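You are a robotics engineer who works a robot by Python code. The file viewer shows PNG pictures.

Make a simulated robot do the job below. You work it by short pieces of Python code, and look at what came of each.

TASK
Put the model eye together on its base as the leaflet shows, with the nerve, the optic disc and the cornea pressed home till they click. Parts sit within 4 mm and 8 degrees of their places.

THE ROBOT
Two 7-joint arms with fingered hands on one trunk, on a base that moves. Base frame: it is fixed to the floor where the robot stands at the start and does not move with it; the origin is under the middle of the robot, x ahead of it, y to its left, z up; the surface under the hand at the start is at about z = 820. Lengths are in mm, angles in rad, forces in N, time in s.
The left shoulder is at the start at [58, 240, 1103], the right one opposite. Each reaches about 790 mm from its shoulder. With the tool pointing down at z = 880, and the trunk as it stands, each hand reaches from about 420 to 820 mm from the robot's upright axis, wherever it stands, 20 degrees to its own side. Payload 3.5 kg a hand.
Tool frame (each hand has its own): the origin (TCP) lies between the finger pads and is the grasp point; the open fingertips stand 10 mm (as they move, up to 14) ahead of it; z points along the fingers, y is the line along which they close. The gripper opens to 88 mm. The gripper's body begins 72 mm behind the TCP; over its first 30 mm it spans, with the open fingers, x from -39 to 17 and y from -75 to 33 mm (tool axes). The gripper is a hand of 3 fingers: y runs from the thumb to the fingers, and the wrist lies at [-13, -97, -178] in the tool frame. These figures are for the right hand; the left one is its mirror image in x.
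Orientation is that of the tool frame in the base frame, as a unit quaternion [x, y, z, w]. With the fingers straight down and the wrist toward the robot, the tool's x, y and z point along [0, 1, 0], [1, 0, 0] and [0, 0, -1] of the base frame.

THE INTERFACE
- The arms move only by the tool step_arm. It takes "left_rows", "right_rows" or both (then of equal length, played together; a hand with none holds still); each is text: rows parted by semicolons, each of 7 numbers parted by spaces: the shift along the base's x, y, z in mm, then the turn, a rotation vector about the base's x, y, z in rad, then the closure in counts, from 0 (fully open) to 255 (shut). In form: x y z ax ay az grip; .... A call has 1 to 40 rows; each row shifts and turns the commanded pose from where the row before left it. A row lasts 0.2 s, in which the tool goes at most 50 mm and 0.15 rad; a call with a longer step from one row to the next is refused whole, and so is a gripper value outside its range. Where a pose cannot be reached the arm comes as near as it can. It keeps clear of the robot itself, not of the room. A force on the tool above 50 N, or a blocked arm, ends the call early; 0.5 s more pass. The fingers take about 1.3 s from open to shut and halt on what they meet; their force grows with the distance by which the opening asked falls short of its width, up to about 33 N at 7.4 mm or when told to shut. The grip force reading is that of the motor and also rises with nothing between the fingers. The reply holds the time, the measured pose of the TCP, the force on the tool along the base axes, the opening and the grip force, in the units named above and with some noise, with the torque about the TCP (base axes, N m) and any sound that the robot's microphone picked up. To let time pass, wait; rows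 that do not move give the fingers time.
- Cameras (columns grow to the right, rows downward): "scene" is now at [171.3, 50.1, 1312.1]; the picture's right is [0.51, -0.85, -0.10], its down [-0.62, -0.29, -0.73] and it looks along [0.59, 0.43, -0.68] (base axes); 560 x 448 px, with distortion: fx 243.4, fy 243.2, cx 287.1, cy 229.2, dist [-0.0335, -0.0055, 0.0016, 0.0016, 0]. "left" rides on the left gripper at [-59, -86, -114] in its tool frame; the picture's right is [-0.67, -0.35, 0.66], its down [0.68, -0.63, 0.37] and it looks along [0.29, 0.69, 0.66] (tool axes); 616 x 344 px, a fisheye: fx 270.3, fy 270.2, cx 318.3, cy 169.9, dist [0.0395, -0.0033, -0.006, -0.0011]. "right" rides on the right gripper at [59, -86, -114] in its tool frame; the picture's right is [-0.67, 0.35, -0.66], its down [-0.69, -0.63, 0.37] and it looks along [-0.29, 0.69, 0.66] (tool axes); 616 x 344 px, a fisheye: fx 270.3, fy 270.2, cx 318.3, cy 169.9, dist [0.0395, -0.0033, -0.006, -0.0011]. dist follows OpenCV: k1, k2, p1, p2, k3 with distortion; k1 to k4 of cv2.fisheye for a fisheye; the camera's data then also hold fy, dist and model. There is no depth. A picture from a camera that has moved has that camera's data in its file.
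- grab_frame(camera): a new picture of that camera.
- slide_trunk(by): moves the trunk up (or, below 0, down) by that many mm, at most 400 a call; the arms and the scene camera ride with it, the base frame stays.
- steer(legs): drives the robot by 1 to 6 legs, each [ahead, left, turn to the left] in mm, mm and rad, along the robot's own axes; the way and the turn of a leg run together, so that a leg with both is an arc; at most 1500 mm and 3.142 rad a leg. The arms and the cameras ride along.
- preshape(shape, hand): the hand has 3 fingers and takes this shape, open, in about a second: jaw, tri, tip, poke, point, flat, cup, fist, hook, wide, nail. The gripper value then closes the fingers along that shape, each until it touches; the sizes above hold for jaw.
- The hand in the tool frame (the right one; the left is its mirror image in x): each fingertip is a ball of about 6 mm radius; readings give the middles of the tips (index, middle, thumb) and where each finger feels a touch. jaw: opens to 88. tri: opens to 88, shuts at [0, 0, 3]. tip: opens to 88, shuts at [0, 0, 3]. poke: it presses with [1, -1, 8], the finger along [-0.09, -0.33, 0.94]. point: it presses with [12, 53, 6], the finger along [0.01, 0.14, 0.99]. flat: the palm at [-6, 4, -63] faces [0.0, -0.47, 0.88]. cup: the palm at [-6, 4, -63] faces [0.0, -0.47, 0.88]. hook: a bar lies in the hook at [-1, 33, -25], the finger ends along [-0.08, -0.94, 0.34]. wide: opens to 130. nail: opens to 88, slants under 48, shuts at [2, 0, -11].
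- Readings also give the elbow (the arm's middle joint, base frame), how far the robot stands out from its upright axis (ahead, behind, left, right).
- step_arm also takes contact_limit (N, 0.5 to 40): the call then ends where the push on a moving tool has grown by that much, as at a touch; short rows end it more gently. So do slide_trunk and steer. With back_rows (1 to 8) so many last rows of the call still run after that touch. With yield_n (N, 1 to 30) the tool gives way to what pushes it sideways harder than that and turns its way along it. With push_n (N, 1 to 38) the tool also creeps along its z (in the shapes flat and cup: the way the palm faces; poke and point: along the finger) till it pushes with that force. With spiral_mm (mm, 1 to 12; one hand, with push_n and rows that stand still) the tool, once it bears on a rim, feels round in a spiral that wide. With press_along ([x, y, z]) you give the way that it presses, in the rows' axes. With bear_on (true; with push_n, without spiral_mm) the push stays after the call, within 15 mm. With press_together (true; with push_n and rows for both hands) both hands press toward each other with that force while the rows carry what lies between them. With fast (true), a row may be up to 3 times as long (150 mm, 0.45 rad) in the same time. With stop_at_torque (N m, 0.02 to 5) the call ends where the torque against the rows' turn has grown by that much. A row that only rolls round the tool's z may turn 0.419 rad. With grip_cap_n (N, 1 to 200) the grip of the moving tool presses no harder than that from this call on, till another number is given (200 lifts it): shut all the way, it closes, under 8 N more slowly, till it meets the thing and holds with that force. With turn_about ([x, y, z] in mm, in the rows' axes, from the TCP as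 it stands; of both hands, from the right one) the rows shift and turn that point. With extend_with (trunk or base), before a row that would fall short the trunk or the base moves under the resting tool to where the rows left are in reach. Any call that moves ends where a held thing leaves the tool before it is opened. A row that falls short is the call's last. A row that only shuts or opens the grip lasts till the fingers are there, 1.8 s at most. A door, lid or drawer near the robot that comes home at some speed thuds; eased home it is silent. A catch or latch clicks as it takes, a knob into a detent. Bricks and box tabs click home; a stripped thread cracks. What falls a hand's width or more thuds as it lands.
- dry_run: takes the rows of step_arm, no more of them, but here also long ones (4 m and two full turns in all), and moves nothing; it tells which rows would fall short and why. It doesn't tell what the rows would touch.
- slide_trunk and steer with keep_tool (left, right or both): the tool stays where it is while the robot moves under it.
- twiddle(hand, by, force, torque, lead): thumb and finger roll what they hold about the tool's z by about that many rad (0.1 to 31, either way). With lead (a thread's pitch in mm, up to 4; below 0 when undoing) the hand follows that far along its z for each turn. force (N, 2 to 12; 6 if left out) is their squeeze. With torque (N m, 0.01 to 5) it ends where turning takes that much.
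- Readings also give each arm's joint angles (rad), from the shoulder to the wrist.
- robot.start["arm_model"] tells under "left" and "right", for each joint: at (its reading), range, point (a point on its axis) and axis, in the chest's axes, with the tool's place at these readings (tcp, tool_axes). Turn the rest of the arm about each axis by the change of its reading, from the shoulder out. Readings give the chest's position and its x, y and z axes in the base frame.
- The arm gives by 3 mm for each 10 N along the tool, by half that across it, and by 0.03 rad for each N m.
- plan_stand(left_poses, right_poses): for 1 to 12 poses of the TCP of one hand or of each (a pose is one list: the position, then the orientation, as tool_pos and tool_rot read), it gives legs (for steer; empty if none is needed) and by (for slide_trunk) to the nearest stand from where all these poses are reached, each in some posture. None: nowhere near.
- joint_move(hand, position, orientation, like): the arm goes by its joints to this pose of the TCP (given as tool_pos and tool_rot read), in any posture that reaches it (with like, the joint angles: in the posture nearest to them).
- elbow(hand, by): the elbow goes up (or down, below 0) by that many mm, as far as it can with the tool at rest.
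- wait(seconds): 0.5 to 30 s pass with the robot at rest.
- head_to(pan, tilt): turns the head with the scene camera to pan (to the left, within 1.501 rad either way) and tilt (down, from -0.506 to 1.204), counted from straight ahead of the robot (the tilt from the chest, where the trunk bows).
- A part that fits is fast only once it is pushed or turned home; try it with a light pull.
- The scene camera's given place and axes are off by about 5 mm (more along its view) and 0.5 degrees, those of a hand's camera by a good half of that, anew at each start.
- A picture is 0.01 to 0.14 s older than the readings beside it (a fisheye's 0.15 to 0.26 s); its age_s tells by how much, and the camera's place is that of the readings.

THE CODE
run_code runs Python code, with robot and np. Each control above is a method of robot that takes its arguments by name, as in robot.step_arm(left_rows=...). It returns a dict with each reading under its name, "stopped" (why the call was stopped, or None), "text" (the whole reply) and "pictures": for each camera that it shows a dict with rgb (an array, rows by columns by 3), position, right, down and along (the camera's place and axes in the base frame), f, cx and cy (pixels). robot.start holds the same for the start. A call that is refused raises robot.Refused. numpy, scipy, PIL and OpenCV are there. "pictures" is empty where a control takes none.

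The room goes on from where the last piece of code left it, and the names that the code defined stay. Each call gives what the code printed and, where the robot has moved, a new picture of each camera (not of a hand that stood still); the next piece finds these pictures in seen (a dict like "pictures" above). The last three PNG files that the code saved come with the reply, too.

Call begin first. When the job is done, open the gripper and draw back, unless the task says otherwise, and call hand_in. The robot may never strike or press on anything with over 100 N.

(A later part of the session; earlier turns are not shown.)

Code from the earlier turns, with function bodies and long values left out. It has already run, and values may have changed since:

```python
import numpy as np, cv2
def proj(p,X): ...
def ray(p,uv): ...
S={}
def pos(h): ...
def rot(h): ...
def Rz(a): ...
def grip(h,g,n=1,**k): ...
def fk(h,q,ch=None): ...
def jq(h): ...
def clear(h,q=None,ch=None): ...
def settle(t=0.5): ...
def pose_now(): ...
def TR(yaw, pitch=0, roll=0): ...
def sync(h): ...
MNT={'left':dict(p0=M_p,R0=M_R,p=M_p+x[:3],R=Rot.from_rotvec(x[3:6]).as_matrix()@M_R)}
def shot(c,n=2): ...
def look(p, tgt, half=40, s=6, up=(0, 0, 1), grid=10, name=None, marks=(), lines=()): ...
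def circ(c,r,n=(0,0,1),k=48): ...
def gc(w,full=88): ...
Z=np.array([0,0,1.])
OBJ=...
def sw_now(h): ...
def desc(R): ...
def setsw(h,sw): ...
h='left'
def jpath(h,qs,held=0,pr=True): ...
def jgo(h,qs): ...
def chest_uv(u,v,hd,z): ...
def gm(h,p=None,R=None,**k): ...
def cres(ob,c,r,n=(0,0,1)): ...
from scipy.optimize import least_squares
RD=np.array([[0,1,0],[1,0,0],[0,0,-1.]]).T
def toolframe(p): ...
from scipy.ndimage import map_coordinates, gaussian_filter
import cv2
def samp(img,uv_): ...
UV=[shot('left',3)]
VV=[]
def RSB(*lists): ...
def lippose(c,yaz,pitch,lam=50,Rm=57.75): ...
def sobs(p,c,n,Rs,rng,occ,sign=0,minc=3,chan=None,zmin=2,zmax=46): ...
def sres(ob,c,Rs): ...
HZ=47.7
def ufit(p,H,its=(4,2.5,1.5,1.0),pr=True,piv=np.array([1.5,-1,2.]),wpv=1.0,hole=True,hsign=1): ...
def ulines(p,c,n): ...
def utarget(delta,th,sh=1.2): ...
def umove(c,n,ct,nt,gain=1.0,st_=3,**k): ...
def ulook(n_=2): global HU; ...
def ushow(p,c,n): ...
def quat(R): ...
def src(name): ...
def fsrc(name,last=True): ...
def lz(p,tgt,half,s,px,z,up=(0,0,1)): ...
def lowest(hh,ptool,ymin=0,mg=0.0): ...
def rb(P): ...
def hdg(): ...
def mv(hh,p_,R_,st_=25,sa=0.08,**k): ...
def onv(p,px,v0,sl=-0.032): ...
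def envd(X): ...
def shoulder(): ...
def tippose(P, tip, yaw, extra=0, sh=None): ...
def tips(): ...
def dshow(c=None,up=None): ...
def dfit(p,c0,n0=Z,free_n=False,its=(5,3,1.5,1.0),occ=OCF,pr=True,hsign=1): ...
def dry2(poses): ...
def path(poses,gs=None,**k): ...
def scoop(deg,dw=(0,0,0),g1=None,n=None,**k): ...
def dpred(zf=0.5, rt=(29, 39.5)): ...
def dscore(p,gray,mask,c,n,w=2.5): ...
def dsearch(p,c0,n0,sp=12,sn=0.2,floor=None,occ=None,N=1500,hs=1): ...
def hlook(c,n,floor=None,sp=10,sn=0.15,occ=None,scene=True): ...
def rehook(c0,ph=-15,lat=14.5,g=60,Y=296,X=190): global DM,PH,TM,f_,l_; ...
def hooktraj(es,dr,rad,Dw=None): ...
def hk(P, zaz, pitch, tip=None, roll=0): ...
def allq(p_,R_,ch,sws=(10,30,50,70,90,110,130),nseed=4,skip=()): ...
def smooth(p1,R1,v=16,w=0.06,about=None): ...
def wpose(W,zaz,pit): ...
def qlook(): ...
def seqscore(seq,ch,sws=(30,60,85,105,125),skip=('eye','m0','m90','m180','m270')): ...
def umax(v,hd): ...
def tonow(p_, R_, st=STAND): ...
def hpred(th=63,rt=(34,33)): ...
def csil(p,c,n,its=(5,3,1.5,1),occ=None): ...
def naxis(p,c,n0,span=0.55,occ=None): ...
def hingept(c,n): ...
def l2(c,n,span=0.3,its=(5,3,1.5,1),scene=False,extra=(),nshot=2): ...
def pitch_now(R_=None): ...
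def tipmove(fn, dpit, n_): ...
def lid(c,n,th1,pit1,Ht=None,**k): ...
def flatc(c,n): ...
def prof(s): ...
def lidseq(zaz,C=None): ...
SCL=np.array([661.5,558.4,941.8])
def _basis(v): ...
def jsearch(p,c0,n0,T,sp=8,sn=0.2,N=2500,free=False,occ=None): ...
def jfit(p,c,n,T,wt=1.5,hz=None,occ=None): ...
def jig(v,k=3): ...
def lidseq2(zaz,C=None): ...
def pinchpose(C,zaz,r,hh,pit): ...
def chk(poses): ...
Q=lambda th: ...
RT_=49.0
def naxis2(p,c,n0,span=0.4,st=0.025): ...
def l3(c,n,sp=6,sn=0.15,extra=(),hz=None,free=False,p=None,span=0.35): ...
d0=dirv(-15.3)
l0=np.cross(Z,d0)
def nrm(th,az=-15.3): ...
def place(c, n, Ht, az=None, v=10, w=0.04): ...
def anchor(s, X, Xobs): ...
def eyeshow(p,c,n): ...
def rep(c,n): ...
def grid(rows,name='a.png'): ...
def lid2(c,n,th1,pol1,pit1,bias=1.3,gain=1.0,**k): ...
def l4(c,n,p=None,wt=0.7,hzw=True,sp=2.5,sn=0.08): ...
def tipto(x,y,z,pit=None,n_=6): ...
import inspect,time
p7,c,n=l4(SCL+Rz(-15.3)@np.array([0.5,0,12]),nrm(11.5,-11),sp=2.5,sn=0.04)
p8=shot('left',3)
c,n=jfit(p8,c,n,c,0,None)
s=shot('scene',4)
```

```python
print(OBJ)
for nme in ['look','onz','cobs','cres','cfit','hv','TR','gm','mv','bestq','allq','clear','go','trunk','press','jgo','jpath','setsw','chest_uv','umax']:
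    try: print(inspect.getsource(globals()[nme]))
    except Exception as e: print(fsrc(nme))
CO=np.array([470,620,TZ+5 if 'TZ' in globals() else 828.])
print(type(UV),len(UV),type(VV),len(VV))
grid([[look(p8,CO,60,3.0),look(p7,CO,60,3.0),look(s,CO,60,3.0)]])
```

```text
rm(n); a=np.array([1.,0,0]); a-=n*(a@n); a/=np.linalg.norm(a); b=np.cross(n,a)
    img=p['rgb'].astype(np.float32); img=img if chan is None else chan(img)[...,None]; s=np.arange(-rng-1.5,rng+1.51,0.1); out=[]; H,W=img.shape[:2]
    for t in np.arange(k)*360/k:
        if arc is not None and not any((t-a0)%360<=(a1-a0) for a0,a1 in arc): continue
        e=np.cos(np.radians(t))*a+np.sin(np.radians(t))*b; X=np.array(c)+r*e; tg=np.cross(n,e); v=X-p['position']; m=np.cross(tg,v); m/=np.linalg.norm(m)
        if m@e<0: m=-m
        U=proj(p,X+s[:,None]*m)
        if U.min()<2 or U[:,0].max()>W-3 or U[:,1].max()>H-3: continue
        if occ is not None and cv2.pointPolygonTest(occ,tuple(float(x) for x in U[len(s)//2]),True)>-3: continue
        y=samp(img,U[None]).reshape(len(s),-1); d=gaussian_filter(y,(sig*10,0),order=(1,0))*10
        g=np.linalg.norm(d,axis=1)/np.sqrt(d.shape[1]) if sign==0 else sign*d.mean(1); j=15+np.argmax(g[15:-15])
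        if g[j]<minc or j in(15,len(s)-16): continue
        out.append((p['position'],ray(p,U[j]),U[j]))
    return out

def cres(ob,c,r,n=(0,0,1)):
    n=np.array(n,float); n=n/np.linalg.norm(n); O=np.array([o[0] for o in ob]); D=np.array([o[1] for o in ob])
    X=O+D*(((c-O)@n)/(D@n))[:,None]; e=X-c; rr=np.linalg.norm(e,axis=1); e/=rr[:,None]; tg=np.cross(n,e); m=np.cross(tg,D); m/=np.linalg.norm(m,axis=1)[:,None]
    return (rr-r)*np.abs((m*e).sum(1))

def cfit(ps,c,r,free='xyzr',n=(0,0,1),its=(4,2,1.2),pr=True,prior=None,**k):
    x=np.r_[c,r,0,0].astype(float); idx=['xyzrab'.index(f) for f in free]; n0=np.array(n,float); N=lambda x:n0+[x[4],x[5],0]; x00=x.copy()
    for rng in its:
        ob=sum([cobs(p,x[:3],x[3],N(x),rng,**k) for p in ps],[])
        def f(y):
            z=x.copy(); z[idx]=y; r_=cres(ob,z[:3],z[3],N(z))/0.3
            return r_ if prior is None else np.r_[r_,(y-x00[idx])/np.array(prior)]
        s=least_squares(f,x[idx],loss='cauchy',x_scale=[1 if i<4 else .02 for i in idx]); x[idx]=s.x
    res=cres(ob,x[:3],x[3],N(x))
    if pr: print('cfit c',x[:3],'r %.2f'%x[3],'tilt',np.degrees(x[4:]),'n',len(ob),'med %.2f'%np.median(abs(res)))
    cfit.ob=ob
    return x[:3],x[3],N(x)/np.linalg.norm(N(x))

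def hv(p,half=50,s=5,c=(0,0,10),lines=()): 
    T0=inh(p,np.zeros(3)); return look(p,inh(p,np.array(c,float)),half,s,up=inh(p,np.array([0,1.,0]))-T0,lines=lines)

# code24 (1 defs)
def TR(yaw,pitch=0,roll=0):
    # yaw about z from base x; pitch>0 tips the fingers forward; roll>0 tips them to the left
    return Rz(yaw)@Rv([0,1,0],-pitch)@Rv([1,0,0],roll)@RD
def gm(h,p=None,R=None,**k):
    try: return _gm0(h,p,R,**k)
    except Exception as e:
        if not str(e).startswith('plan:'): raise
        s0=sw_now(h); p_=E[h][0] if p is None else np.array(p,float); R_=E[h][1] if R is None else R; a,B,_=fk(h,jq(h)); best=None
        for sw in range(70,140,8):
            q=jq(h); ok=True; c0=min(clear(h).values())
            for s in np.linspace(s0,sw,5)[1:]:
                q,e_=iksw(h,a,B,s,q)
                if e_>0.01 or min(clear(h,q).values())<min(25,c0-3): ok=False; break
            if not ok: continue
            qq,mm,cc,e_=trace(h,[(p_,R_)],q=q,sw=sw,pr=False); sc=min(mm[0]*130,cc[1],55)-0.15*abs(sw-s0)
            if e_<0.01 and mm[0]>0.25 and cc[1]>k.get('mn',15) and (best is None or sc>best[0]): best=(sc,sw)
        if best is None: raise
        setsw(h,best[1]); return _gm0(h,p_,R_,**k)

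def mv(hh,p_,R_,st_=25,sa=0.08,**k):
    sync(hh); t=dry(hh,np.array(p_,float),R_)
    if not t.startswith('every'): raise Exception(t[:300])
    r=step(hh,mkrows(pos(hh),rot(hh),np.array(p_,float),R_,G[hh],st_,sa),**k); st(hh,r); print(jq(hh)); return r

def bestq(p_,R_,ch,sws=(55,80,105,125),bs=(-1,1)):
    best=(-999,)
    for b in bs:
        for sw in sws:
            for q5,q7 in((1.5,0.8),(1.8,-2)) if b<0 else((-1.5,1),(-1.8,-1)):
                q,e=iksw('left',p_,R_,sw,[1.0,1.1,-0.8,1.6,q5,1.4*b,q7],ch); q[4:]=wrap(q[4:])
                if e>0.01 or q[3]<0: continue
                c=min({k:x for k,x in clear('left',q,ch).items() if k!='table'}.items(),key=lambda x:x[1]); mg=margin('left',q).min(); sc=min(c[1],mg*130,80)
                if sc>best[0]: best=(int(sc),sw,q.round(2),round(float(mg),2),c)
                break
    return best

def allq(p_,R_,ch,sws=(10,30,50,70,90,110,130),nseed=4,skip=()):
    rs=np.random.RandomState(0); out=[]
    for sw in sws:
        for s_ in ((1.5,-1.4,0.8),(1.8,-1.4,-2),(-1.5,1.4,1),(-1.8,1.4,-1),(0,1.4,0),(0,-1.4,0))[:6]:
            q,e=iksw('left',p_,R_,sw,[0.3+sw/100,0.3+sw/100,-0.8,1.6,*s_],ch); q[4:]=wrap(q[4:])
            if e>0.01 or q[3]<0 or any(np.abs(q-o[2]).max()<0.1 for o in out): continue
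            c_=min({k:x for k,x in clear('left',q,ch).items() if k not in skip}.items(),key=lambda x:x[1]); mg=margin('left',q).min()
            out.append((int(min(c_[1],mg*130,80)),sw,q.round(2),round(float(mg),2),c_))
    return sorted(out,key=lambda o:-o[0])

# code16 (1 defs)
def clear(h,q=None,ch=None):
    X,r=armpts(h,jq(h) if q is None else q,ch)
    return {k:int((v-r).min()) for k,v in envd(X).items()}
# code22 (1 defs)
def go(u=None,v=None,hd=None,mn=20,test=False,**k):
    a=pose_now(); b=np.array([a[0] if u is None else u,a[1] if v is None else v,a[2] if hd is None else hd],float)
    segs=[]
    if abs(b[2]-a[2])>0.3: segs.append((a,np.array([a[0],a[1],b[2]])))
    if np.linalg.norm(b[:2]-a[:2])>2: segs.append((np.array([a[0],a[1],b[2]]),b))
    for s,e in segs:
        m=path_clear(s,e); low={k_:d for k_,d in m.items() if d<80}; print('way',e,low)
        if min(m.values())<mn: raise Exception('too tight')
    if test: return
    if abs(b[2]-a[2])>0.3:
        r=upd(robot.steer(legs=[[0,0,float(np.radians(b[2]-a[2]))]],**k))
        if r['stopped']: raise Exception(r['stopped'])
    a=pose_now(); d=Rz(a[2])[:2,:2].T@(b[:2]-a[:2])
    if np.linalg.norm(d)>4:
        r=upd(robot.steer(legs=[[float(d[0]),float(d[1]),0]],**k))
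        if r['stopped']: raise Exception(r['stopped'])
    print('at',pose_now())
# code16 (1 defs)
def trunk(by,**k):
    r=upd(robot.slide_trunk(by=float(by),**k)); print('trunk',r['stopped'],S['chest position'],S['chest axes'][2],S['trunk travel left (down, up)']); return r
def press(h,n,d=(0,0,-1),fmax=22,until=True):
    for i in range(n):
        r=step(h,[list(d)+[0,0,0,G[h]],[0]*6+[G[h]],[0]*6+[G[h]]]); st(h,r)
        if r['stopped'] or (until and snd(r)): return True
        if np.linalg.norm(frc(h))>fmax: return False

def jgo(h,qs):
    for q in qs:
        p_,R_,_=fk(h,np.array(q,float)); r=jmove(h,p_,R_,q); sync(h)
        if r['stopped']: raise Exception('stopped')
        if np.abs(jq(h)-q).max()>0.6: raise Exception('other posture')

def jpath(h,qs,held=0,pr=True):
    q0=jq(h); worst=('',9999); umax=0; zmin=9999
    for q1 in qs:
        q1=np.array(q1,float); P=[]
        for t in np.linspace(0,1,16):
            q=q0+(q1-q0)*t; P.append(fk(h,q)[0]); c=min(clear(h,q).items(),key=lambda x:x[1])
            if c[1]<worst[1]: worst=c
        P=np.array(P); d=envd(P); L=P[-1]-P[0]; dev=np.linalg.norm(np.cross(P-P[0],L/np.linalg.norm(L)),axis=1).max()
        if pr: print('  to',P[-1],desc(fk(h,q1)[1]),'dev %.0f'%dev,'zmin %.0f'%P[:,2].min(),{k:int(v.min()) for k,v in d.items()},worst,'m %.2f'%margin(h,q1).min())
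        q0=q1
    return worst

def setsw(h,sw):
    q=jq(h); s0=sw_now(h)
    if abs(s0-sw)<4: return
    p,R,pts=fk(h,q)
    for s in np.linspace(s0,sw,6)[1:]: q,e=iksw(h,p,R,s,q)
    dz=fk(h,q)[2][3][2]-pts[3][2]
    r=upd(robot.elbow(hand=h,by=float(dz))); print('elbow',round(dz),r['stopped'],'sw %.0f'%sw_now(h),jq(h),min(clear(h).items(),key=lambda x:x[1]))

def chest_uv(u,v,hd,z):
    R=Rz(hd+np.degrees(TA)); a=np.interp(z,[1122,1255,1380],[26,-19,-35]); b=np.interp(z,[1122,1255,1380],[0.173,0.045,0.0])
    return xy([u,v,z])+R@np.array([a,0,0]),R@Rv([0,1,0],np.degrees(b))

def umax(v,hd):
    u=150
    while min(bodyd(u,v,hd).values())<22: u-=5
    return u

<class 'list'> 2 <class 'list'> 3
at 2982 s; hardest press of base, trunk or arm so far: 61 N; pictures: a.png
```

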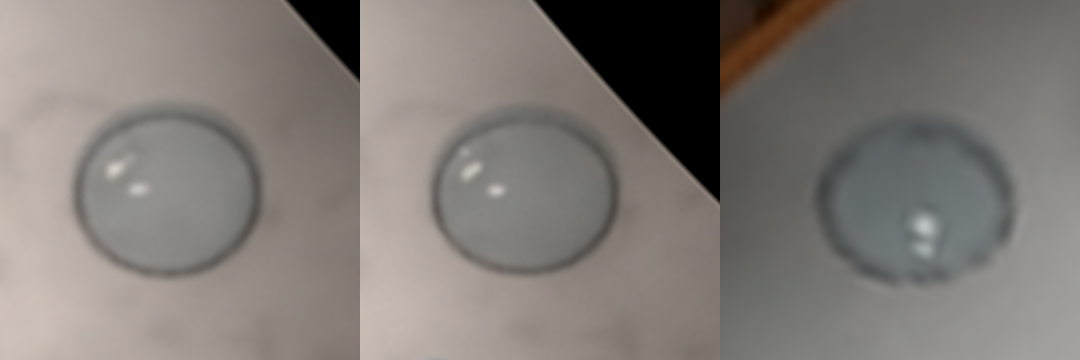

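```python
print({k:(v if np.size(v)<10 else '...') for k,v in OBJ.items()} if True else 0)
print(pose_now(),S['chest position'],sw_now(h),clear(h))
print(fsrc('envd')); print(fsrc('hk'))
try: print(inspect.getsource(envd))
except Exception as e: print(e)
```

```text
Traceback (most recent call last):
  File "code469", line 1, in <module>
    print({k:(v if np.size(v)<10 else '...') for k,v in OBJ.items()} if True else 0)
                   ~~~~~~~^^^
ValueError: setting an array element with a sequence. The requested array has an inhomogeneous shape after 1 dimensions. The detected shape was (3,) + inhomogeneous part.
at 2982 s; hardest press of base, trunk or arm so far: 61 N; pictures: none, as the robot has not moved
```

```python
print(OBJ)
print(pose_now(),S['chest position'],sw_now(h),clear(h))
print(fsrc('envd')); print(fsrc('hk')); print(fsrc('_gm0')); print(fsrc('trace')); print(fsrc('desc')); print(fsrc('armpts')); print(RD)
```

```text
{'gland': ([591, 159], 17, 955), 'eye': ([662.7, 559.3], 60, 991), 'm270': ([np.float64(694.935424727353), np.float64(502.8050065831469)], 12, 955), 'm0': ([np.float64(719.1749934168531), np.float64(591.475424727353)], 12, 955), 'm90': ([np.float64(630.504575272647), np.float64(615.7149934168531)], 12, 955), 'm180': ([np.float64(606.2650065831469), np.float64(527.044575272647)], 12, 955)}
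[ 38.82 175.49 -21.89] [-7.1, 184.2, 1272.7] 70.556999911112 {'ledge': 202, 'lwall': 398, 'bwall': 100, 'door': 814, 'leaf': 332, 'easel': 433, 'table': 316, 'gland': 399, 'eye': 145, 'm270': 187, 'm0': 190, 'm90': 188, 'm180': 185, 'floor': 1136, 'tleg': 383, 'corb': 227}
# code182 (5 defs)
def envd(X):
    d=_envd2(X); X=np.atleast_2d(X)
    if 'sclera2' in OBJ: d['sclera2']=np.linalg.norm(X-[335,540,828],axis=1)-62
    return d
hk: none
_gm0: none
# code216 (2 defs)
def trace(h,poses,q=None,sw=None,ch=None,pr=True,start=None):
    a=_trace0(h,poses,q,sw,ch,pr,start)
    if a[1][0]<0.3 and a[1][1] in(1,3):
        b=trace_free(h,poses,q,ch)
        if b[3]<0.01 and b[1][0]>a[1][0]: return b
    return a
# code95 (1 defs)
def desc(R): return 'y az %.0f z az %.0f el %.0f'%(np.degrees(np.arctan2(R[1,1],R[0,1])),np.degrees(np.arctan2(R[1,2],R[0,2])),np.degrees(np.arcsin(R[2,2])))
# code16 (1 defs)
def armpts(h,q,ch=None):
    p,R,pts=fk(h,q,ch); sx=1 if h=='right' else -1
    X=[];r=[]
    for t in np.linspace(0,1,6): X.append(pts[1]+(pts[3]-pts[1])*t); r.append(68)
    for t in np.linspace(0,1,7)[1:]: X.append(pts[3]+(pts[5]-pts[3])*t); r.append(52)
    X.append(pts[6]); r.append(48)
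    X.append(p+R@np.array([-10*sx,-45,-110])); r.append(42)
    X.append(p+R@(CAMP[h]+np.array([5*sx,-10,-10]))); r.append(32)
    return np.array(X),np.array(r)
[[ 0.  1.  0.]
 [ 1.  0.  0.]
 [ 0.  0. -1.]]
at 2982 s; hardest press of base, trunk or arm so far: 61 N; pictures: none, as the robot has not moved
```

```python
OBJ['eye']=([662.7,559.3],60,993)
def YD(az): return Rz(az)@RD   # fingers down, y along az
PK=np.array([470,620,830.]); PL=np.array([662,559,998.])
t0=time.time(); res=[]
for (u,v,hd) in ((38.8,175.5,-21.9),(37,205,-30),(-30,200,-30)):
  for cz in (1130,1200):
    ch=chest_uv(u,v,hd,cz)
    for az in (-150,-125,-100,-70,-25,0,25,60,120,180):
        a=allq(PK,YD(az),ch,sws=(60,80,100,115),skip=('table',))
        if a and a[0][0]>20: print((u,v,hd,cz),az,'pick',[(o[0],o[1],list(o[2]),o[4]) for o in a[:1]])
print(time.time()-t0)
```

```text
(38.8, 175.5, -21.9, 1130) -150 pick [(31, 115, [np.float64(0.84), np.float64(1.54), np.float64(-1.13), np.float64(1.23), np.float64(-1.7), np.float64(2.06), np.float64(-0.16)], ('eye', 31))]
(38.8, 175.5, -21.9, 1130) -125 pick [(23, 115, [np.float64(0.63), np.float64(1.59), np.float64(-0.93), np.float64(1.23), np.float64(-1.43), np.float64(1.87), np.float64(0.24)], ('ledge', 23))]
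(38.8, 175.5, -21.9, 1130) 0 pick [(21, 60, [np.float64(-0.3), np.float64(0.85), np.float64(0.57), np.float64(2.0), np.float64(1.31), np.float64(-1.39), np.float64(0.54)], ('ledge', 21))]
(38.8, 175.5, -21.9, 1130) 25 pick [(26, 60, [np.float64(-0.27), np.float64(0.85), np.float64(0.47), np.float64(2.1), np.float64(1.05), np.float64(-1.59), np.float64(1.18)], ('ledge', 26))]
(38.8, 175.5, -21.9, 1130) 60 pick [(32, 60, [np.float64(-0.11), np.float64(0.92), np.float64(0.28), np.float64(2.09), np.float64(1.1), np.float64(-2.16), np.float64(2.11)], ('ledge', 32))]
(38.8, 175.5, -21.9, 1200) -150 pick [(31, 80, [np.float64(0.54), np.float64(1.11), np.float64(-0.46), np.float64(0.91), np.float64(2.51), np.float64(-2.46), np.float64(-1.69)], ('eye', 31))]
(38.8, 175.5, -21.9, 1200) -125 pick [(44, 60, [np.float64(0.4), np.float64(0.99), np.float64(-0.01), np.float64(0.92), np.float64(2.41), np.float64(-2.51), np.float64(-1.31)], ('ledge', 44))]
(38.8, 175.5, -21.9, 1200) 25 pick [(34, 115, [np.float64(-0.16), np.float64(1.56), np.float64(-0.42), np.float64(1.91), np.float64(0.72), np.float64(-0.91), np.float64(1.83)], ('ledge', 34))]
(38.8, 175.5, -21.9, 1200) 60 pick [(51, 115, [np.float64(0.34), np.float64(1.56), np.float64(-0.89), np.float64(1.92), np.float64(1.05), np.float64(-1.44), np.float64(2.55)], ('ledge', 51))]
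(37, 205, -30, 1130) -150 pick [(24, 115, [np.float64(0.25), np.float64(1.64), np.float64(-0.56), np.float64(1.35), np.float64(-1.66), np.float64(2.0), np.float64(-0.06)], ('ledge', 24))]
(37, 205, -30, 1130) 25 pick [(23, 60, [np.float64(-0.43), np.float64(0.74), np.float64(0.61), np.float64(2.19), np.float64(1.03), np.float64(-1.61), np.float64(1.21)], ('ledge', 23))]
(37, 205, -30, 1130) 60 pick [(27, 60, [np.float64(-0.29), np.float64(0.84), np.float64(0.44), np.float64(2.18), np.float64(1.11), np.float64(-2.21), np.float64(2.17)], ('ledge', 27))]
(37, 205, -30, 1200) -150 pick [(31, 115, [np.float64(0.49), np.float64(1.44), np.float64(-0.93), np.float64(1.12), np.float64(-1.68), np.float64(1.92), np.float64(-0.1)], ('eye', 31))]
(37, 205, -30, 1200) -125 pick [(25, 115, [np.float64(0.3), np.float64(1.46), np.float64(-0.75), np.float64(1.13), np.float64(-1.42), np.float64(1.74), np.float64(0.27)], ('ledge', 25))]
(37, 205, -30, 1200) 25 pick [(27, 115, [np.float64(-0.57), np.float64(1.48), np.float64(-0.05), np.float64(1.99), np.float64(0.67), np.float64(-0.97), np.float64(1.92)], ('ledge', 27))]
(37, 205, -30, 1200) 60 pick [(47, 115, [np.float64(-0.13), np.float64(1.56), np.float64(-0.46), np.float64(2.0), np.float64(1.05), np.float64(-1.5), np.float64(2.63)], ('ledge', 47))]
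(-30, 200, -30, 1130) -150 pick [(31, 100, [np.float64(0.62), np.float64(1.41), np.float64(-0.68), np.float64(0.91), np.float64(-2.13), np.float64(2.39), np.float64(-0.42)], ('eye', 31))]
(-30, 200, -30, 1130) -125 pick [(40, 115, [np.float64(0.62), np.float64(1.53), np.float64(-0.92), np.float64(0.93), np.float64(-1.49), np.float64(2.01), np.float64(0.08)], ('ledge', 40))]
(-30, 200, -30, 1130) 25 pick [(22, 60, [np.float64(-0.26), np.float64(0.88), np.float64(0.54), np.float64(1.95), np.float64(1.05), np.float64(-1.56), np.float64(1.18)], ('ledge', 22))]
(-30, 200, -30, 1130) 60 pick [(33, 60, [np.float64(-0.11), np.float64(0.94), np.float64(0.36), np.float64(1.93), np.float64(1.08), np.float64(-2.1), np.float64(2.07)], ('ledge', 33))]
(-30, 200, -30, 1200) -150 pick [(31, 60, [np.float64(0.71), np.float64(0.99), np.float64(-0.19), np.float64(0.38), np.float64(2.19), np.float64(-2.59), np.float64(-1.86)], ('eye', 31))]
(-30, 200, -30, 1200) -125 pick [(52, 60, [np.float64(0.59), np.float64(1.04), np.float64(-0.08), np.float64(0.47), np.float64(2.29), np.float64(-2.43), np.float64(-1.58)], ('ledge', 52))]
(-30, 200, -30, 1200) 0 pick [(22, 115, [np.float64(-0.36), np.float64(1.51), np.float64(-0.18), np.float64(1.67), np.float64(1.0), np.float64(-0.47), np.float64(0.97)], ('ledge', 22))]
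(-30, 200, -30, 1200) 25 pick [(39, 115, [np.float64(-0.22), np.float64(1.54), np.float64(-0.33), np.float64(1.76), np.float64(0.81), np.float64(-0.87), np.float64(1.77)], ('ledge', 39))]
(-30, 200, -30, 1200) 60 pick [(55, 115, [np.float64(0.23), np.float64(1.55), np.float64(-0.75), np.float64(1.75), np.float64(1.11), np.float64(-1.39), np.float64(2.46)], ('ledge', 55))]
22.776813983917236
at 2982 s; hardest press of base, trunk or arm so far: 61 N; pictures: none, as the robot has not moved
```

```python
ch=(np.array(S['chest position']),np.array(S['chest axes']).T)
def pq(a,k=2): print('   ',[(o[0],o[1],str(o[2]),o[3],o[4]) for o in a[:k]])
for cz in (1200,1272):
  c_=chest_uv(38.8,175.5,-21.9,cz)
  for az in (30,45,60):
    print(cz,az); pq(allq(PK,YD(az),c_,sws=(90,105,115,125),skip=('table',)),1); pq(allq(PL,YD(az),c_,sws=(70,90,105,115),skip=('table',)),1)
print(robot.start['arm_model']['left'] if False else [j['range'] for j in robot.start['arm_model']['left']['joints']] if 'joints' in robot.start['arm_model']['left'] else robot.start['arm_model']['left'].keys())
```

```text
1200 30
    [(56, 125, '[ 0.18  1.67 -0.85  1.94  0.68 -0.92  2.11]', 0.58, ('ledge', 56))]
    [(72, 90, '[ 0.9   1.39 -0.79  1.47  1.37 -1.44  1.55]', 1.04, ('eye', 72))]
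1200 45
    [(68, 125, '[ 0.47  1.66 -1.14  1.95  0.84 -1.14  2.39]', 0.56, ('ledge', 68))]
    [(73, 70, '[ 0.78  1.16 -0.43  1.43  1.26 -1.88  1.82]', 0.99, ('eye', 73))]
1200 60
    [(51, 115, '[ 0.34  1.56 -0.89  1.92  1.05 -1.44  2.55]', 0.46, ('ledge', 51))]
    [(73, 70, '[ 0.87  1.12 -0.51  1.34  1.32 -2.08  2.14]', 0.78, ('eye', 73))]
1272 30
    [(67, 125, '[ 0.41  1.46 -1.22  1.69  0.54 -0.85  2.17]', 0.82, ('ledge', 67))]
    [(73, 70, '[ 0.66  1.06 -0.47  1.29  1.07 -1.46  1.4 ]', 1.22, ('eye', 73))]
1272 45
    [(75, 125, '[ 0.55  1.43 -1.36  1.69  0.72 -1.07  2.42]', 0.58, ('ledge', 83))]
    [(73, 90, '[ 0.91  1.18 -0.95  1.25  1.23 -1.48  1.83]', 1.17, ('eye', 73))]
1272 60
    [(59, 115, '[ 0.46  1.35 -1.16  1.66  0.92 -1.33  2.54]', 0.46, ('ledge', 79))]
    [(73, 70, '[ 0.82  0.98 -0.6   1.15  1.11 -1.83  2.03]', 0.97, ('eye', 73))]
dict_keys(['at', 'range', 'point', 'axis', 'slides', 'tcp', 'tool_axes'])
at 2982 s; hardest press of base, trunk or arm so far: 61 N; pictures: none, as the robot has not moved
```

```python
qa=np.array([0.95,1.15,-0.9,1.45,1.6,-1.8,-2.0]); qb=np.array([0.8,1.25,-1.05,1.65,1.2,-1.5,0.0]); qc=allq(np.array([540,540,1020.]),YD(40),ch,sws=(110,))[0][2]; print(qc)
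print(jq(h),pos(h))
jpath(h,[qa,qb,qc])
```

```text
[ 1.01  1.59 -1.31  1.95  1.28 -1.43  2.19]
[ 1.12  1.01 -0.71  0.71  1.89 -1.99 -2.36] [ 688.8  564.8 1061.5]
  to [ 652.09  492.86 1038.78] y az 155 z az 8 el -37 dev 8 zmin 1039 {'ledge': 325, 'lwall': 493, 'bwall': 134, 'door': 812, 'leaf': 389, 'easel': 467, 'table': 218, 'gland': 333, 'eye': 46, 'm270': 89, 'm0': 113, 'm90': 126, 'm180': 95, 'floor': 1038, 'tleg': 412, 'corb': 418} ('bwall', 100) m 1.00
  to [579.74 543.9  968.15] y az -51 z az 76 el -30 dev 17 zmin 968 {'ledge': 270, 'lwall': 500, 'bwall': 177, 'door': 812, 'leaf': 389, 'easel': 467, 'table': 148, 'gland': 333, 'eye': 3, 'm270': 83, 'm0': 116, 'm90': 74, 'm180': 23, 'floor': 968, 'tleg': 304, 'corb': 340} ('eye', 65) m 0.86
  to [ 540.29  534.51 1020.05] y az 39 z az -96 el -89 dev 7 zmin 968 {'ledge': 253, 'lwall': 499, 'bwall': 242, 'door': 883, 'leaf': 382, 'easel': 467, 'table': 148, 'gland': 365, 'eye': 24, 'm270': 111, 'm0': 135, 'm90': 77, 'm180': 23, 'floor': 968, 'tleg': 297, 'corb': 317} ('eye', 65) m 0.56
at 2982 s; hardest press of base, trunk or arm so far: 61 N; pictures: none, as the robot has not moved
```

```python
def qpos(P,q0):
    q0=np.array(q0,float)
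    f=lambda x:np.r_[(fk(h,np.r_[x,q0[4:]])[0]-P)/1.0,(x-q0[:4])*5]
    return np.r_[least_squares(f,q0[:4]).x,q0[4:]]
Pw=np.array([570,480,1120.])
qa=qpos([610,500,1130],[1.1,1.2,-0.9,1.3,1.7,-1.8,-2.0]); qb=qpos(Pw,[1.1,1.4,-1.1,1.65,1.4,-1.5,-0.5]); qb2=qpos(Pw,[1.1,1.5,-1.2,1.8,1.4,-1.5,1.0])
qc=allq(np.array([550,510,1100.]),YD(40),ch,sws=(105,))[0][2]; print(qa,qb,qb2,qc)
jpath(h,[qa,qb,qb2,qc])
```

```text
[ 1.02  1.44 -0.93  1.81  1.7  -1.8  -2.  ] [ 1.09  1.52 -1.11  2.06  1.4  -1.5  -0.5 ] [ 1.16  1.54 -1.15  1.97  1.4  -1.5   1.  ] [ 1.24  1.61 -1.32  1.98  1.53 -1.65  2.19]
  to [ 610.08  500.   1129.97] y az 140 z az 2 el -32 dev 37 zmin 1065 {'ledge': 324, 'lwall': 493, 'bwall': 132, 'door': 831, 'leaf': 372, 'easel': 474, 'table': 244, 'gland': 368, 'eye': 71, 'm270': 120, 'm0': 113, 'm90': 126, 'm180': 133, 'floor': 1064, 'tleg': 442, 'corb': 400} ('bwall', 100) m 0.70
  to [ 570.05  480.   1119.98] y az -84 z az 41 el -22 dev 6 zmin 1120 {'ledge': 318, 'lwall': 547, 'bwall': 217, 'door': 827, 'leaf': 336, 'easel': 439, 'table': 299, 'gland': 346, 'eye': 138, 'm270': 189, 'm0': 218, 'm90': 204, 'm180': 171, 'floor': 1119, 'tleg': 415, 'corb': 383} ('bwall', 100) m 0.45
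  to [ 570.02  480.   1119.99] y az -19 z az 82 el -60 dev 8 zmin 1118 {'ledge': 310, 'lwall': 554, 'bwall': 260, 'door': 827, 'leaf': 336, 'easel': 439, 'table': 297, 'gland': 346, 'eye': 139, 'm270': 201, 'm0': 238, 'm90': 209, 'm180': 169, 'floor': 1117, 'tleg': 408, 'corb': 375} ('bwall', 100) m 0.54
  to [ 547.46  509.94 1097.79] y az 40 z az 151 el -89 dev 5 zmin 1098 {'ledge': 280, 'lwall': 530, 'bwall': 260, 'door': 827, 'leaf': 336, 'easel': 439, 'table': 277, 'gland': 346, 'eye': 123, 'm270': 196, 'm0': 228, 'm90': 188, 'm180': 151, 'floor': 1097, 'tleg': 377, 'corb': 343} ('bwall', 100) m 0.53
at 2982 s; hardest press of base, trunk or arm so far: 61 N; pictures: none, as the robot has not moved
```

```python
mv(h,pos(h)+[-30,-20,40],rot(h))
jgo(h,[qa,qb,qb2,qc]); print(jq(h),pos(h),desc(rot(h)),sw_now(h),min(clear(h).items(),key=lambda x:x[1]))
```

```text
left p=[ 658.3  543.3 1102.9] F=[-0.1 -0.3 -0.4] T=[-0.01 -0.02  0.03] open=46.0 ff=0.1
[ 1.06  1.16 -0.71  1.06  2.07 -2.13 -2.08]
left p=[ 609.5  498.9 1131.2] F=[ 0.5 -0.5 -0.4] T=[0.   0.01 0.01] open=46.0 ff=0.0
[0.977, 1.433, -0.883, 1.827, 1.689, -1.824, -1.977] [293.2, 638.3, 1294.9]
left p=[ 570.2  479.9 1127.7] F=[0.1 0.4 0.3] T=[0.01 0.   0.02] open=45.9 ff=0.1
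[1.066, 1.524, -1.065, 2.072, 1.419, -1.531, -0.499] [278.9, 646.5, 1313.5]
left p=[ 570.4  478.8 1125.3] F=[-0.4 -0.3  0.2] T=[ 0.01  0.01 -0.02] open=45.9 ff=0.1
[1.176, 1.546, -1.131, 1.984, 1.424, -1.525, 1.002] [279.3, 642.4, 1323.7]
left p=[ 547.8  511.2 1096.3] F=[-0.9  0.1 -0.2] T=[ 0.   -0.02 -0.01] open=45.9 ff=0.1
[1.244, 1.62, -1.316, 1.991, 1.538, -1.66, 2.197] [265.2, 649.2, 1337.3]
[ 1.24  1.62 -1.32  1.99  1.54 -1.66  2.2 ] [ 547.8  511.2 1096.3] y az 40 z az 145 el -89 105.04329189728658 ('eye', 201)
at 2991 s; hardest press of base, trunk or arm so far: 61 N; pictures: scene, left
```

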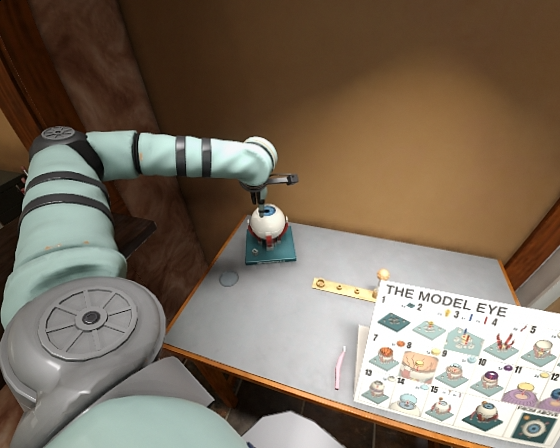

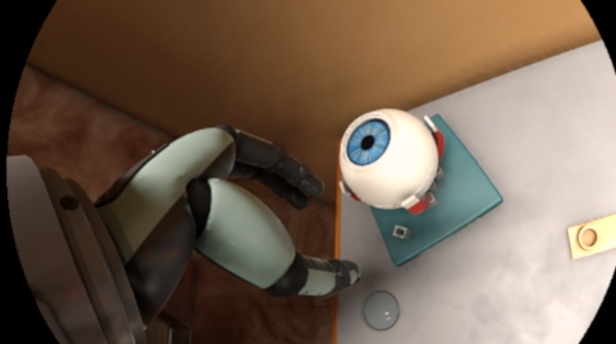

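```python
grip(h,0)
CV=[]
for P_,az in (((465,590,930),40),((440,600,880),20),((470,570,880),60)):
    gm(h,np.array(P_,float),YD(az)); settle(); CV.append(shot('left',3)); print(sw_now(h),min(clear(h).items(),key=lambda x:x[1]))
grid([[look(p,CO,50,3.7) for p in CV]])
```

```text
left p=[ 547.8  509.7 1095.7] F=[-0.2 -0.1  0.3] T=[0.02 0.   0.02] open=82.1 ff=0.1
err 1.4 mm 0.6 deg q [ 0.79  1.68 -1.46  2.05  0.88 -1.17  2.37] sw 125 ('ledge', 139) left p=[464.4 589.1 929.1] F=[0.3 0.3 0.5] T=[-0.01  0.    0.01] open=82.1 ff=0.1
124.54099239994432 ('ledge', 139)
err 3.1 mm 0.3 deg q [ 0.61  1.68 -1.5   1.98  0.39 -0.8   2.26] sw 135 ('ledge', 89) left p=[440.7 600.5 877. ] F=[-0.3 -1.   0.2] T=[-0.02 -0.06 -0.03] open=82.1 ff=0.2
134.81170088299942 ('ledge', 90)
elbow -94 None sw 104 [-0.28  1.37 -0.31  1.94  0.67 -0.97  1.67] ('ledge', 54)
{'ledge': 7, 'lwall': 254, 'bwall': 358, 'door': 841, 'leaf': 267, 'easel': 356, 'table': 129, 'gland': 297, 'eye': 141, 'm270': 220, 'm0': 250, 'm90': 169, 'm180': 138, 'floor': 949, 'tleg': 172, 'corb': 66}
Traceback (most recent call last):
  File "code476", line 4, in <module>
    gm(h,np.array(P_,float),YD(az)); settle(); CV.append(shot('left',3)); print(sw_now(h),min(clear(h).items(),key=lambda x:x[1]))
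    ~~^^^^^^^^^^^^^^^^^^^^^^^^^^^^^
  File "code201", line 16, in gm
    setsw(h,best[1]); return _gm0(h,p_,R_,**k)
                             ~~~~^^^^^^^^^^^^^
Exception: near
at 3011 s; hardest press of base, trunk or arm so far: 61 N; pictures: scene, left
```

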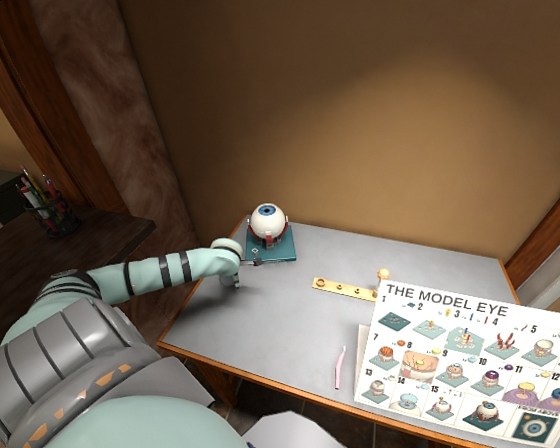

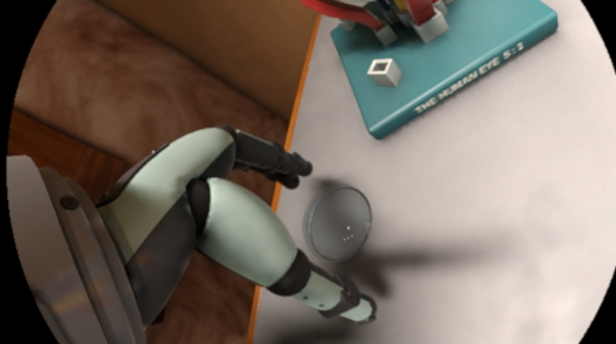

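```python
print(jq(h),pos(h),desc(rot(h)),sw_now(h),clear(h),S['left_elbow'] if 'left_elbow' in S else '')
setsw(h,122); print(clear(h)); settle(); CV.append(shot('left',3))
grid([[look(p,CO,50,3.7) for p in CV]])
```

```text
[-0.08  1.12 -0.29  1.93  0.83 -1.63  2.1 ] [460.9 578.2 878.3] y az 47 z az -93 el -90 80.9979918043102 {'ledge': 7, 'lwall': 254, 'bwall': 358, 'door': 841, 'leaf': 267, 'easel': 356, 'table': 129, 'gland': 297, 'eye': 141, 'm270': 220, 'm0': 250, 'm90': 169, 'm180': 138, 'floor': 949, 'tleg': 172, 'corb': 66} [151.4, 665.9, 1127.2]
elbow 130 None sw 122 [ 0.66  1.52 -1.39  1.95  0.86 -1.3   2.56] ('ledge', 119)
{'ledge': 119, 'lwall': 267, 'bwall': 358, 'door': 839, 'leaf': 265, 'easel': 353, 'table': 129, 'gland': 295, 'eye': 140, 'm270': 220, 'm0': 250, 'm90': 169, 'm180': 137, 'floor': 949, 'tleg': 173, 'corb': 144}
at 3016 s; hardest press of base, trunk or arm so far: 61 N; pictures: scene, a.png
```

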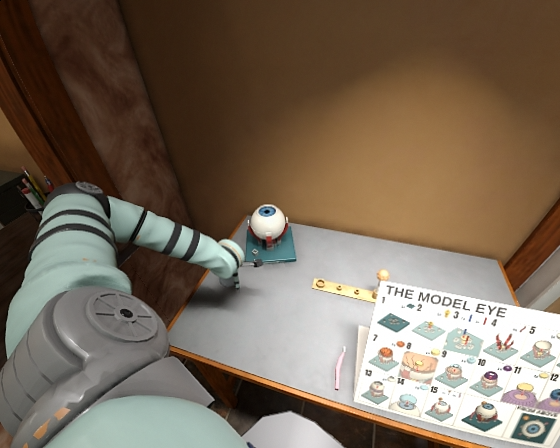

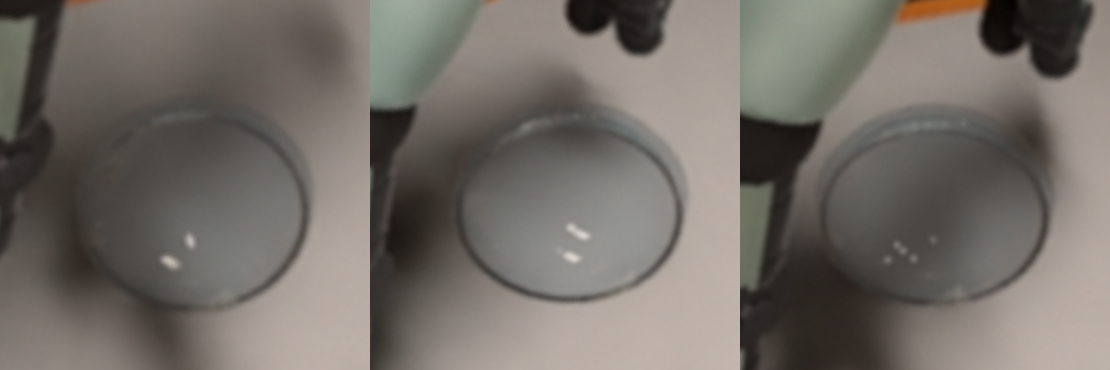

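```python
print(fsrc('enh')); print(fsrc('look')); print(fsrc('grid'))
import inspect
def rring(p,c,r,rng=3,k=72,n=Z):
    # darkest line near the circle
    e1,e2=_basis(n); out=[]; img=p['rgb'].astype(np.float32).mean(2,keepdims=True); s=np.arange(-rng-2,rng+2.01,0.1)
    for t in np.arange(k)*2*np.pi/k:
        e=np.cos(t)*e1+np.sin(t)*e2; X=c+r*e; tg=np.cross(n,e); m=np.cross(tg,X-p['position']); m/=np.linalg.norm(m); m*=np.sign(m@e)
        U=proj(p,X+s[:,None]*m); y=samp(img,U[None]).reshape(-1); d=gaussian_filter(y,5,order=2); j=20+np.argmax(d[20:-20])
        if d[j]*100>4 and j not in(20,len(s)-21): out.append((p['position'],ray(p,U[j]),U[j]))
    return out
def ringfit(ps,c,r,free=(0,1,3),n=Z,its=(5,2.5,1.5)):
    x=np.r_[c,r].astype(float); free=list(free)
    for rng in its:
        ob=sum([rring(p,x[:3],x[3],rng,n=n) for p in ps],[])
        def f(y):
            z=x.copy(); z[free]=y; return cres(ob,z[:3],z[3],n)/0.3
        x[free]=least_squares(f,x[free],loss='cauchy').x
    print('ring',x,len(ob),'med %.2f'%np.median(abs(cres(ob,x[:3],x[3],n)))); return x[:3],x[3]
for p in CV+[p8]: ringfit([p],np.array([470,620,823.5]),30.5)
CO,rco=ringfit(CV,np.array([470,620,823.5]),30.5,free=(0,1,2,3))
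def stretch(im,lo=1,hi=99):
    a=np.asarray(im).astype(np.float32); g=a.mean(2); l,u_=np.percentile(g[60:-60,60:-60],[lo,hi]); return np.clip((a-l)/(u_-l)*235+10,0,255).astype(np.uint8)
def bluer(p):
    a=p['rgb'].astype(np.float32); q=dict(p); b=cv2.GaussianBlur(np.log(a[...,2]+a[...,1]+5)-np.log(2*a[...,0]+5),(0,0),0.7); q['rgb']=np.repeat(np.clip(128+b*900,0,255)[...,None],3,2).astype(np.uint8); return q
grid([[stretch(look(p,CO+5*Z,45,4.1)) for p in CV],[look(bluer(p),CO+5*Z,45,4.1,lines=[circ(CO,31.5)]) for p in CV]])
```

```text
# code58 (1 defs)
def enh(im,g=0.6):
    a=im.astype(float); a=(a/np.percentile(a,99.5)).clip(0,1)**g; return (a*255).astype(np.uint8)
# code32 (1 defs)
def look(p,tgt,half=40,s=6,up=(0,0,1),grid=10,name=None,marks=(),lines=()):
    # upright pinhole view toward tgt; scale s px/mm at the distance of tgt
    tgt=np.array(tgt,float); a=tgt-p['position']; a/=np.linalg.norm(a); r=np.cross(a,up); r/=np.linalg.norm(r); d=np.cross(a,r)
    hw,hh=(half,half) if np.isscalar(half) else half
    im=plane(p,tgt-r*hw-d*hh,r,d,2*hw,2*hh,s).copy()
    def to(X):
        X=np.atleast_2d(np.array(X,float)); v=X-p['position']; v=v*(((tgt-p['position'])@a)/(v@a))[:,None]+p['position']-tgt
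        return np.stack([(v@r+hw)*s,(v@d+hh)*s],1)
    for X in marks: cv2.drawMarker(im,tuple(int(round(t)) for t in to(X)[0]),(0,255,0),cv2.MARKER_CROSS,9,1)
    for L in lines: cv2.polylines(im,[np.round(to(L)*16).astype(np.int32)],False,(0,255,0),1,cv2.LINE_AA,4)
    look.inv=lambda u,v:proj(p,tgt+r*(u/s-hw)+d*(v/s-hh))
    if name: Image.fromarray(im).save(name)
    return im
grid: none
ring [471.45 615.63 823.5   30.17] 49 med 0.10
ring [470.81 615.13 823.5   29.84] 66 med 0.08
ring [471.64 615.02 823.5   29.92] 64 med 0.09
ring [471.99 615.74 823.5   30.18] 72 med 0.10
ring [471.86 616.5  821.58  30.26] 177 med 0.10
at 3016 s; hardest press of base, trunk or arm so far: 61 N; pictures: a.png
```

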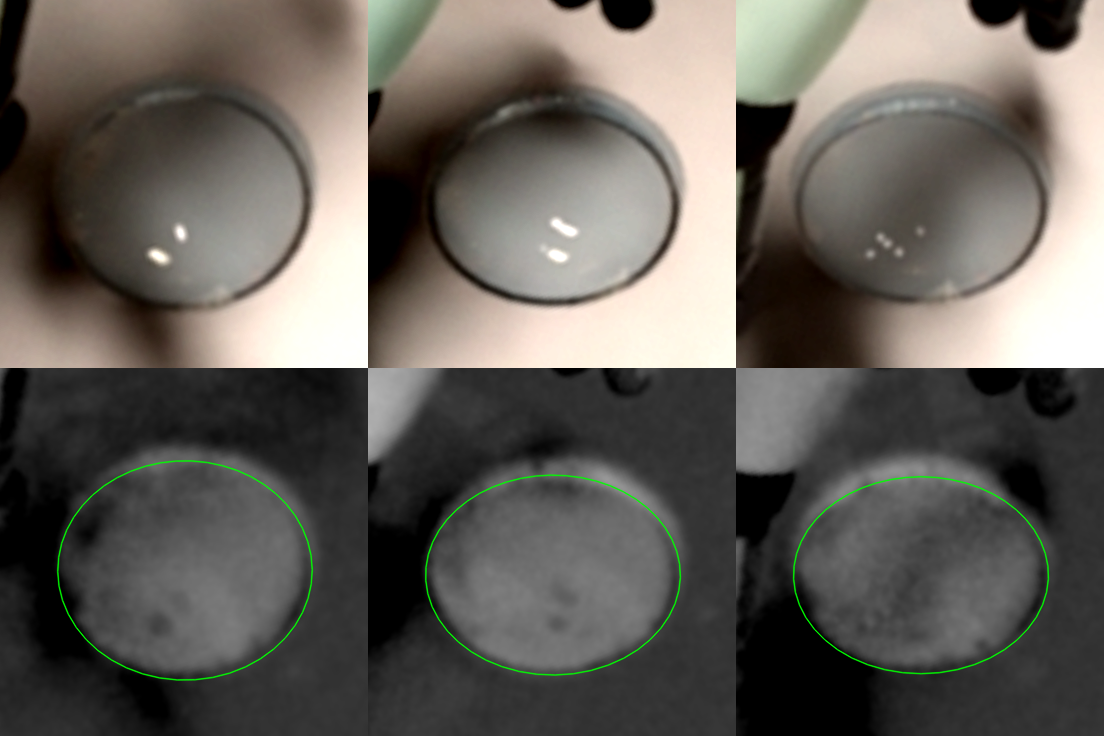

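```python
CO=np.array([471.4,615.5,822.7])
ch=(np.array(S['chest position']),np.array(S['chest axes']).T); print(ch[0])
for P_,az,pit,rol in (((470,560,870),55,25,0),((490,560,865),70,25,0),((480,570,870),55,10,25),((480,570,870),55,20,20)):
    R_=TR(az,pit,rol); cam=np.array(P_)+R_@MNT[h]['p']; v=CO-cam; print(P_,az,pit,rol,'cam',cam,'elev %.0f dist %.0f'%(np.degrees(np.arcsin(-v[2]/np.linalg.norm(v))),np.linalg.norm(v)),'offaxis %.0f'%np.degrees(np.arccos((R_@np.array([0.29,0.69,0.66]))@v/np.linalg.norm(v)))); pq(allq(np.array(P_,float),R_,ch,sws=(110,122)),2)
```

```text
[  -7.1  183.  1271.5]
(470, 560, 870) 55 25 0 cam [450.99 425.   937.17] elev 31 dist 223 offaxis 17
    [(37, 110, '[ 0.61  1.21 -1.4   1.87  2.58  2.08 -1.43]', 0.29, ('ledge', 81)), (17, 122, '[ 0.86  1.21 -1.73  1.87  2.73  2.03 -1.23]', 0.14, ('table', 88))]
(490, 560, 865) 70 25 0 cam [506.58 424.68 932.17] elev 29 dist 223 offaxis 17
    [(13, 122, '[ 0.99  1.08 -1.8   1.67  1.28 -2.07 -2.9 ]', 0.11, ('table', 83)), (8, 110, '[ 0.79  1.09 -1.5   1.67  2.8   2.19 -1.37]', 0.07, ('table', 83))]
(480, 570, 870) 55 10 25 cam [511.09 433.97 930.22] elev 30 dist 215 offaxis 15
    [(42, 110, '[ 0.84  1.15 -1.45  1.61  1.35 -2.04  2.67]', 0.33, ('m180', 81)), (38, 122, '[ 1.05  1.14 -1.76  1.61  1.41 -1.89  2.71]', 0.29, ('m180', 81))]
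(480, 570, 870) 55 20 20 cam [498.48 428.13 921.26] elev 28 dist 213 offaxis 17
    [(10, 110, '[ 0.8   1.12 -1.48  1.66  1.25 -2.17  2.92]', 0.08, ('table', 74)), (3, 122, '[ 1.01  1.11 -1.78  1.66  1.32 -2.04  2.98]', 0.02, ('table', 74))]
at 3016 s; hardest press of base, trunk or arm so far: 61 N; pictures: none, as the robot has not moved
```

```python
gm(h,np.array([475,550,868.]),TR(45,10,18)); settle(); p=shot('left',4); CV.append(p); print(sw_now(h),min(clear(h).items(),key=lambda x:x[1]))
c_,_=ringfit([p],CO+[0,0,0.7],30.1); c_=c_-[0,0,0.7]
grid([[stretch(look(p,c_+8*Z,45,6)),look(bluer(p),c_+8*Z,45,6,lines=[circ(c_,31),circ(c_+8*Z,31)],marks=[c_+z*Z for z in (10,15,20,25)])]])
```

```text
err 1.4 mm 0.4 deg q [ 0.76  1.22 -1.43  1.82  1.1  -1.92  2.66] sw 110 ('table', 98) left p=[475.1 548.6 867.9] F=[ 0.3  0.8 -0.1] T=[0.03 0.02 0.  ] open=82.1 ff=0.2
109.8745816539099 ('table', 98)
ring [471.95 613.2  823.4   29.9 ] 71 med 0.09
at 3023 s; hardest press of base, trunk or arm so far: 61 N; pictures: scene, left, a.png
```

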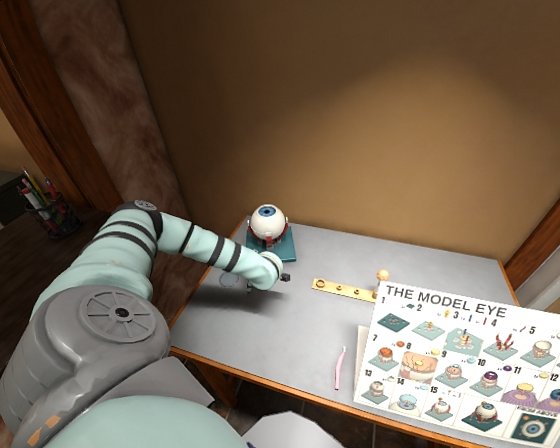

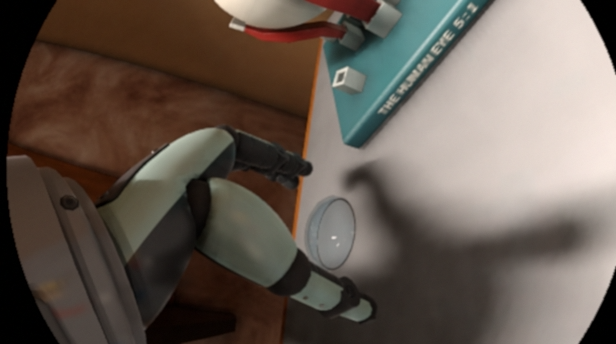

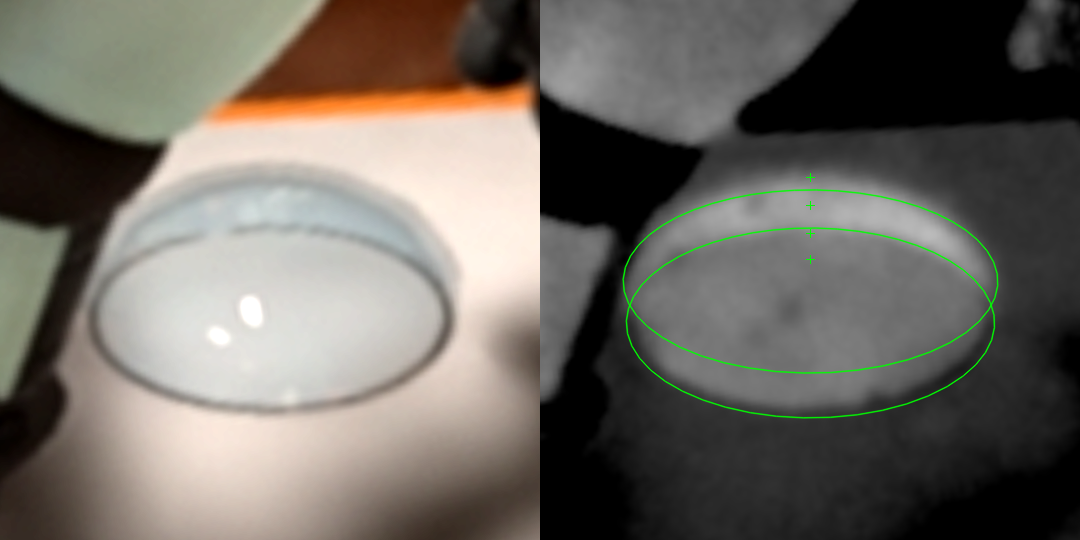

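```python
R_=YD(42); GC=np.array([2.0,0,3.0])
gm(h,np.array([470,600,875.]),R_); print(sw_now(h),clear(h)['ledge'])
if sw_now(h)<118: setsw(h,122)
gm(h,CO-R_@[2,0,0]+[0,0,36],R_); settle(); print(sw_now(h),clear(h)['ledge'])
p=shot('left',4); c_,r_=ringfit([p],CO+[0,0,0.7],30.1); c2,r2=ringfit([p],CO+[0,0,0.7],30.05,free=(0,1,2)); T0,Rt=toolframe(p); print('in tool',(c_-T0)@Rt,(c2-T0)@Rt,S['left_fingertips'])
grid([[stretch(look(p,c_+8*Z,60,5,lines=[circ(c_,31.3)]))]])
```

```text
err 2.5 mm 0.2 deg q [ 0.62  1.54 -1.38  1.89  0.78 -1.15  2.42] sw 124 ('ledge', 107) left p=[467.9 600.5 873.8] F=[0.2 0.5 0.4] T=[0.01 0.01 0.  ] open=82.1 ff=0.0
124.31669793383851 107
err 1.3 mm 0.2 deg q [ 0.6   1.51 -1.38  1.81  0.74 -1.08  2.39] sw 126 ('ledge', 96) left p=[473.  613.6 857.5] F=[ 0.1 -0.7  0. ] T=[-0.02  0.01 -0.01] open=82.1 ff=0.1
125.66261617480922 96
ring [471.64 615.33 823.4   29.67] 56 med 0.08
ring [471.83 616.57 821.67  30.05] 55 med 0.09
in tool [ 1.48  0.59 34.7 ] [ 2.28  1.56 36.43] [[-5.1, 48.5, 2.7], [9.2, 49.8, 2.9], [0.4, -49.7, 1.0]]
at 3031 s; hardest press of base, trunk or arm so far: 61 N; pictures: scene, left, a.png
```

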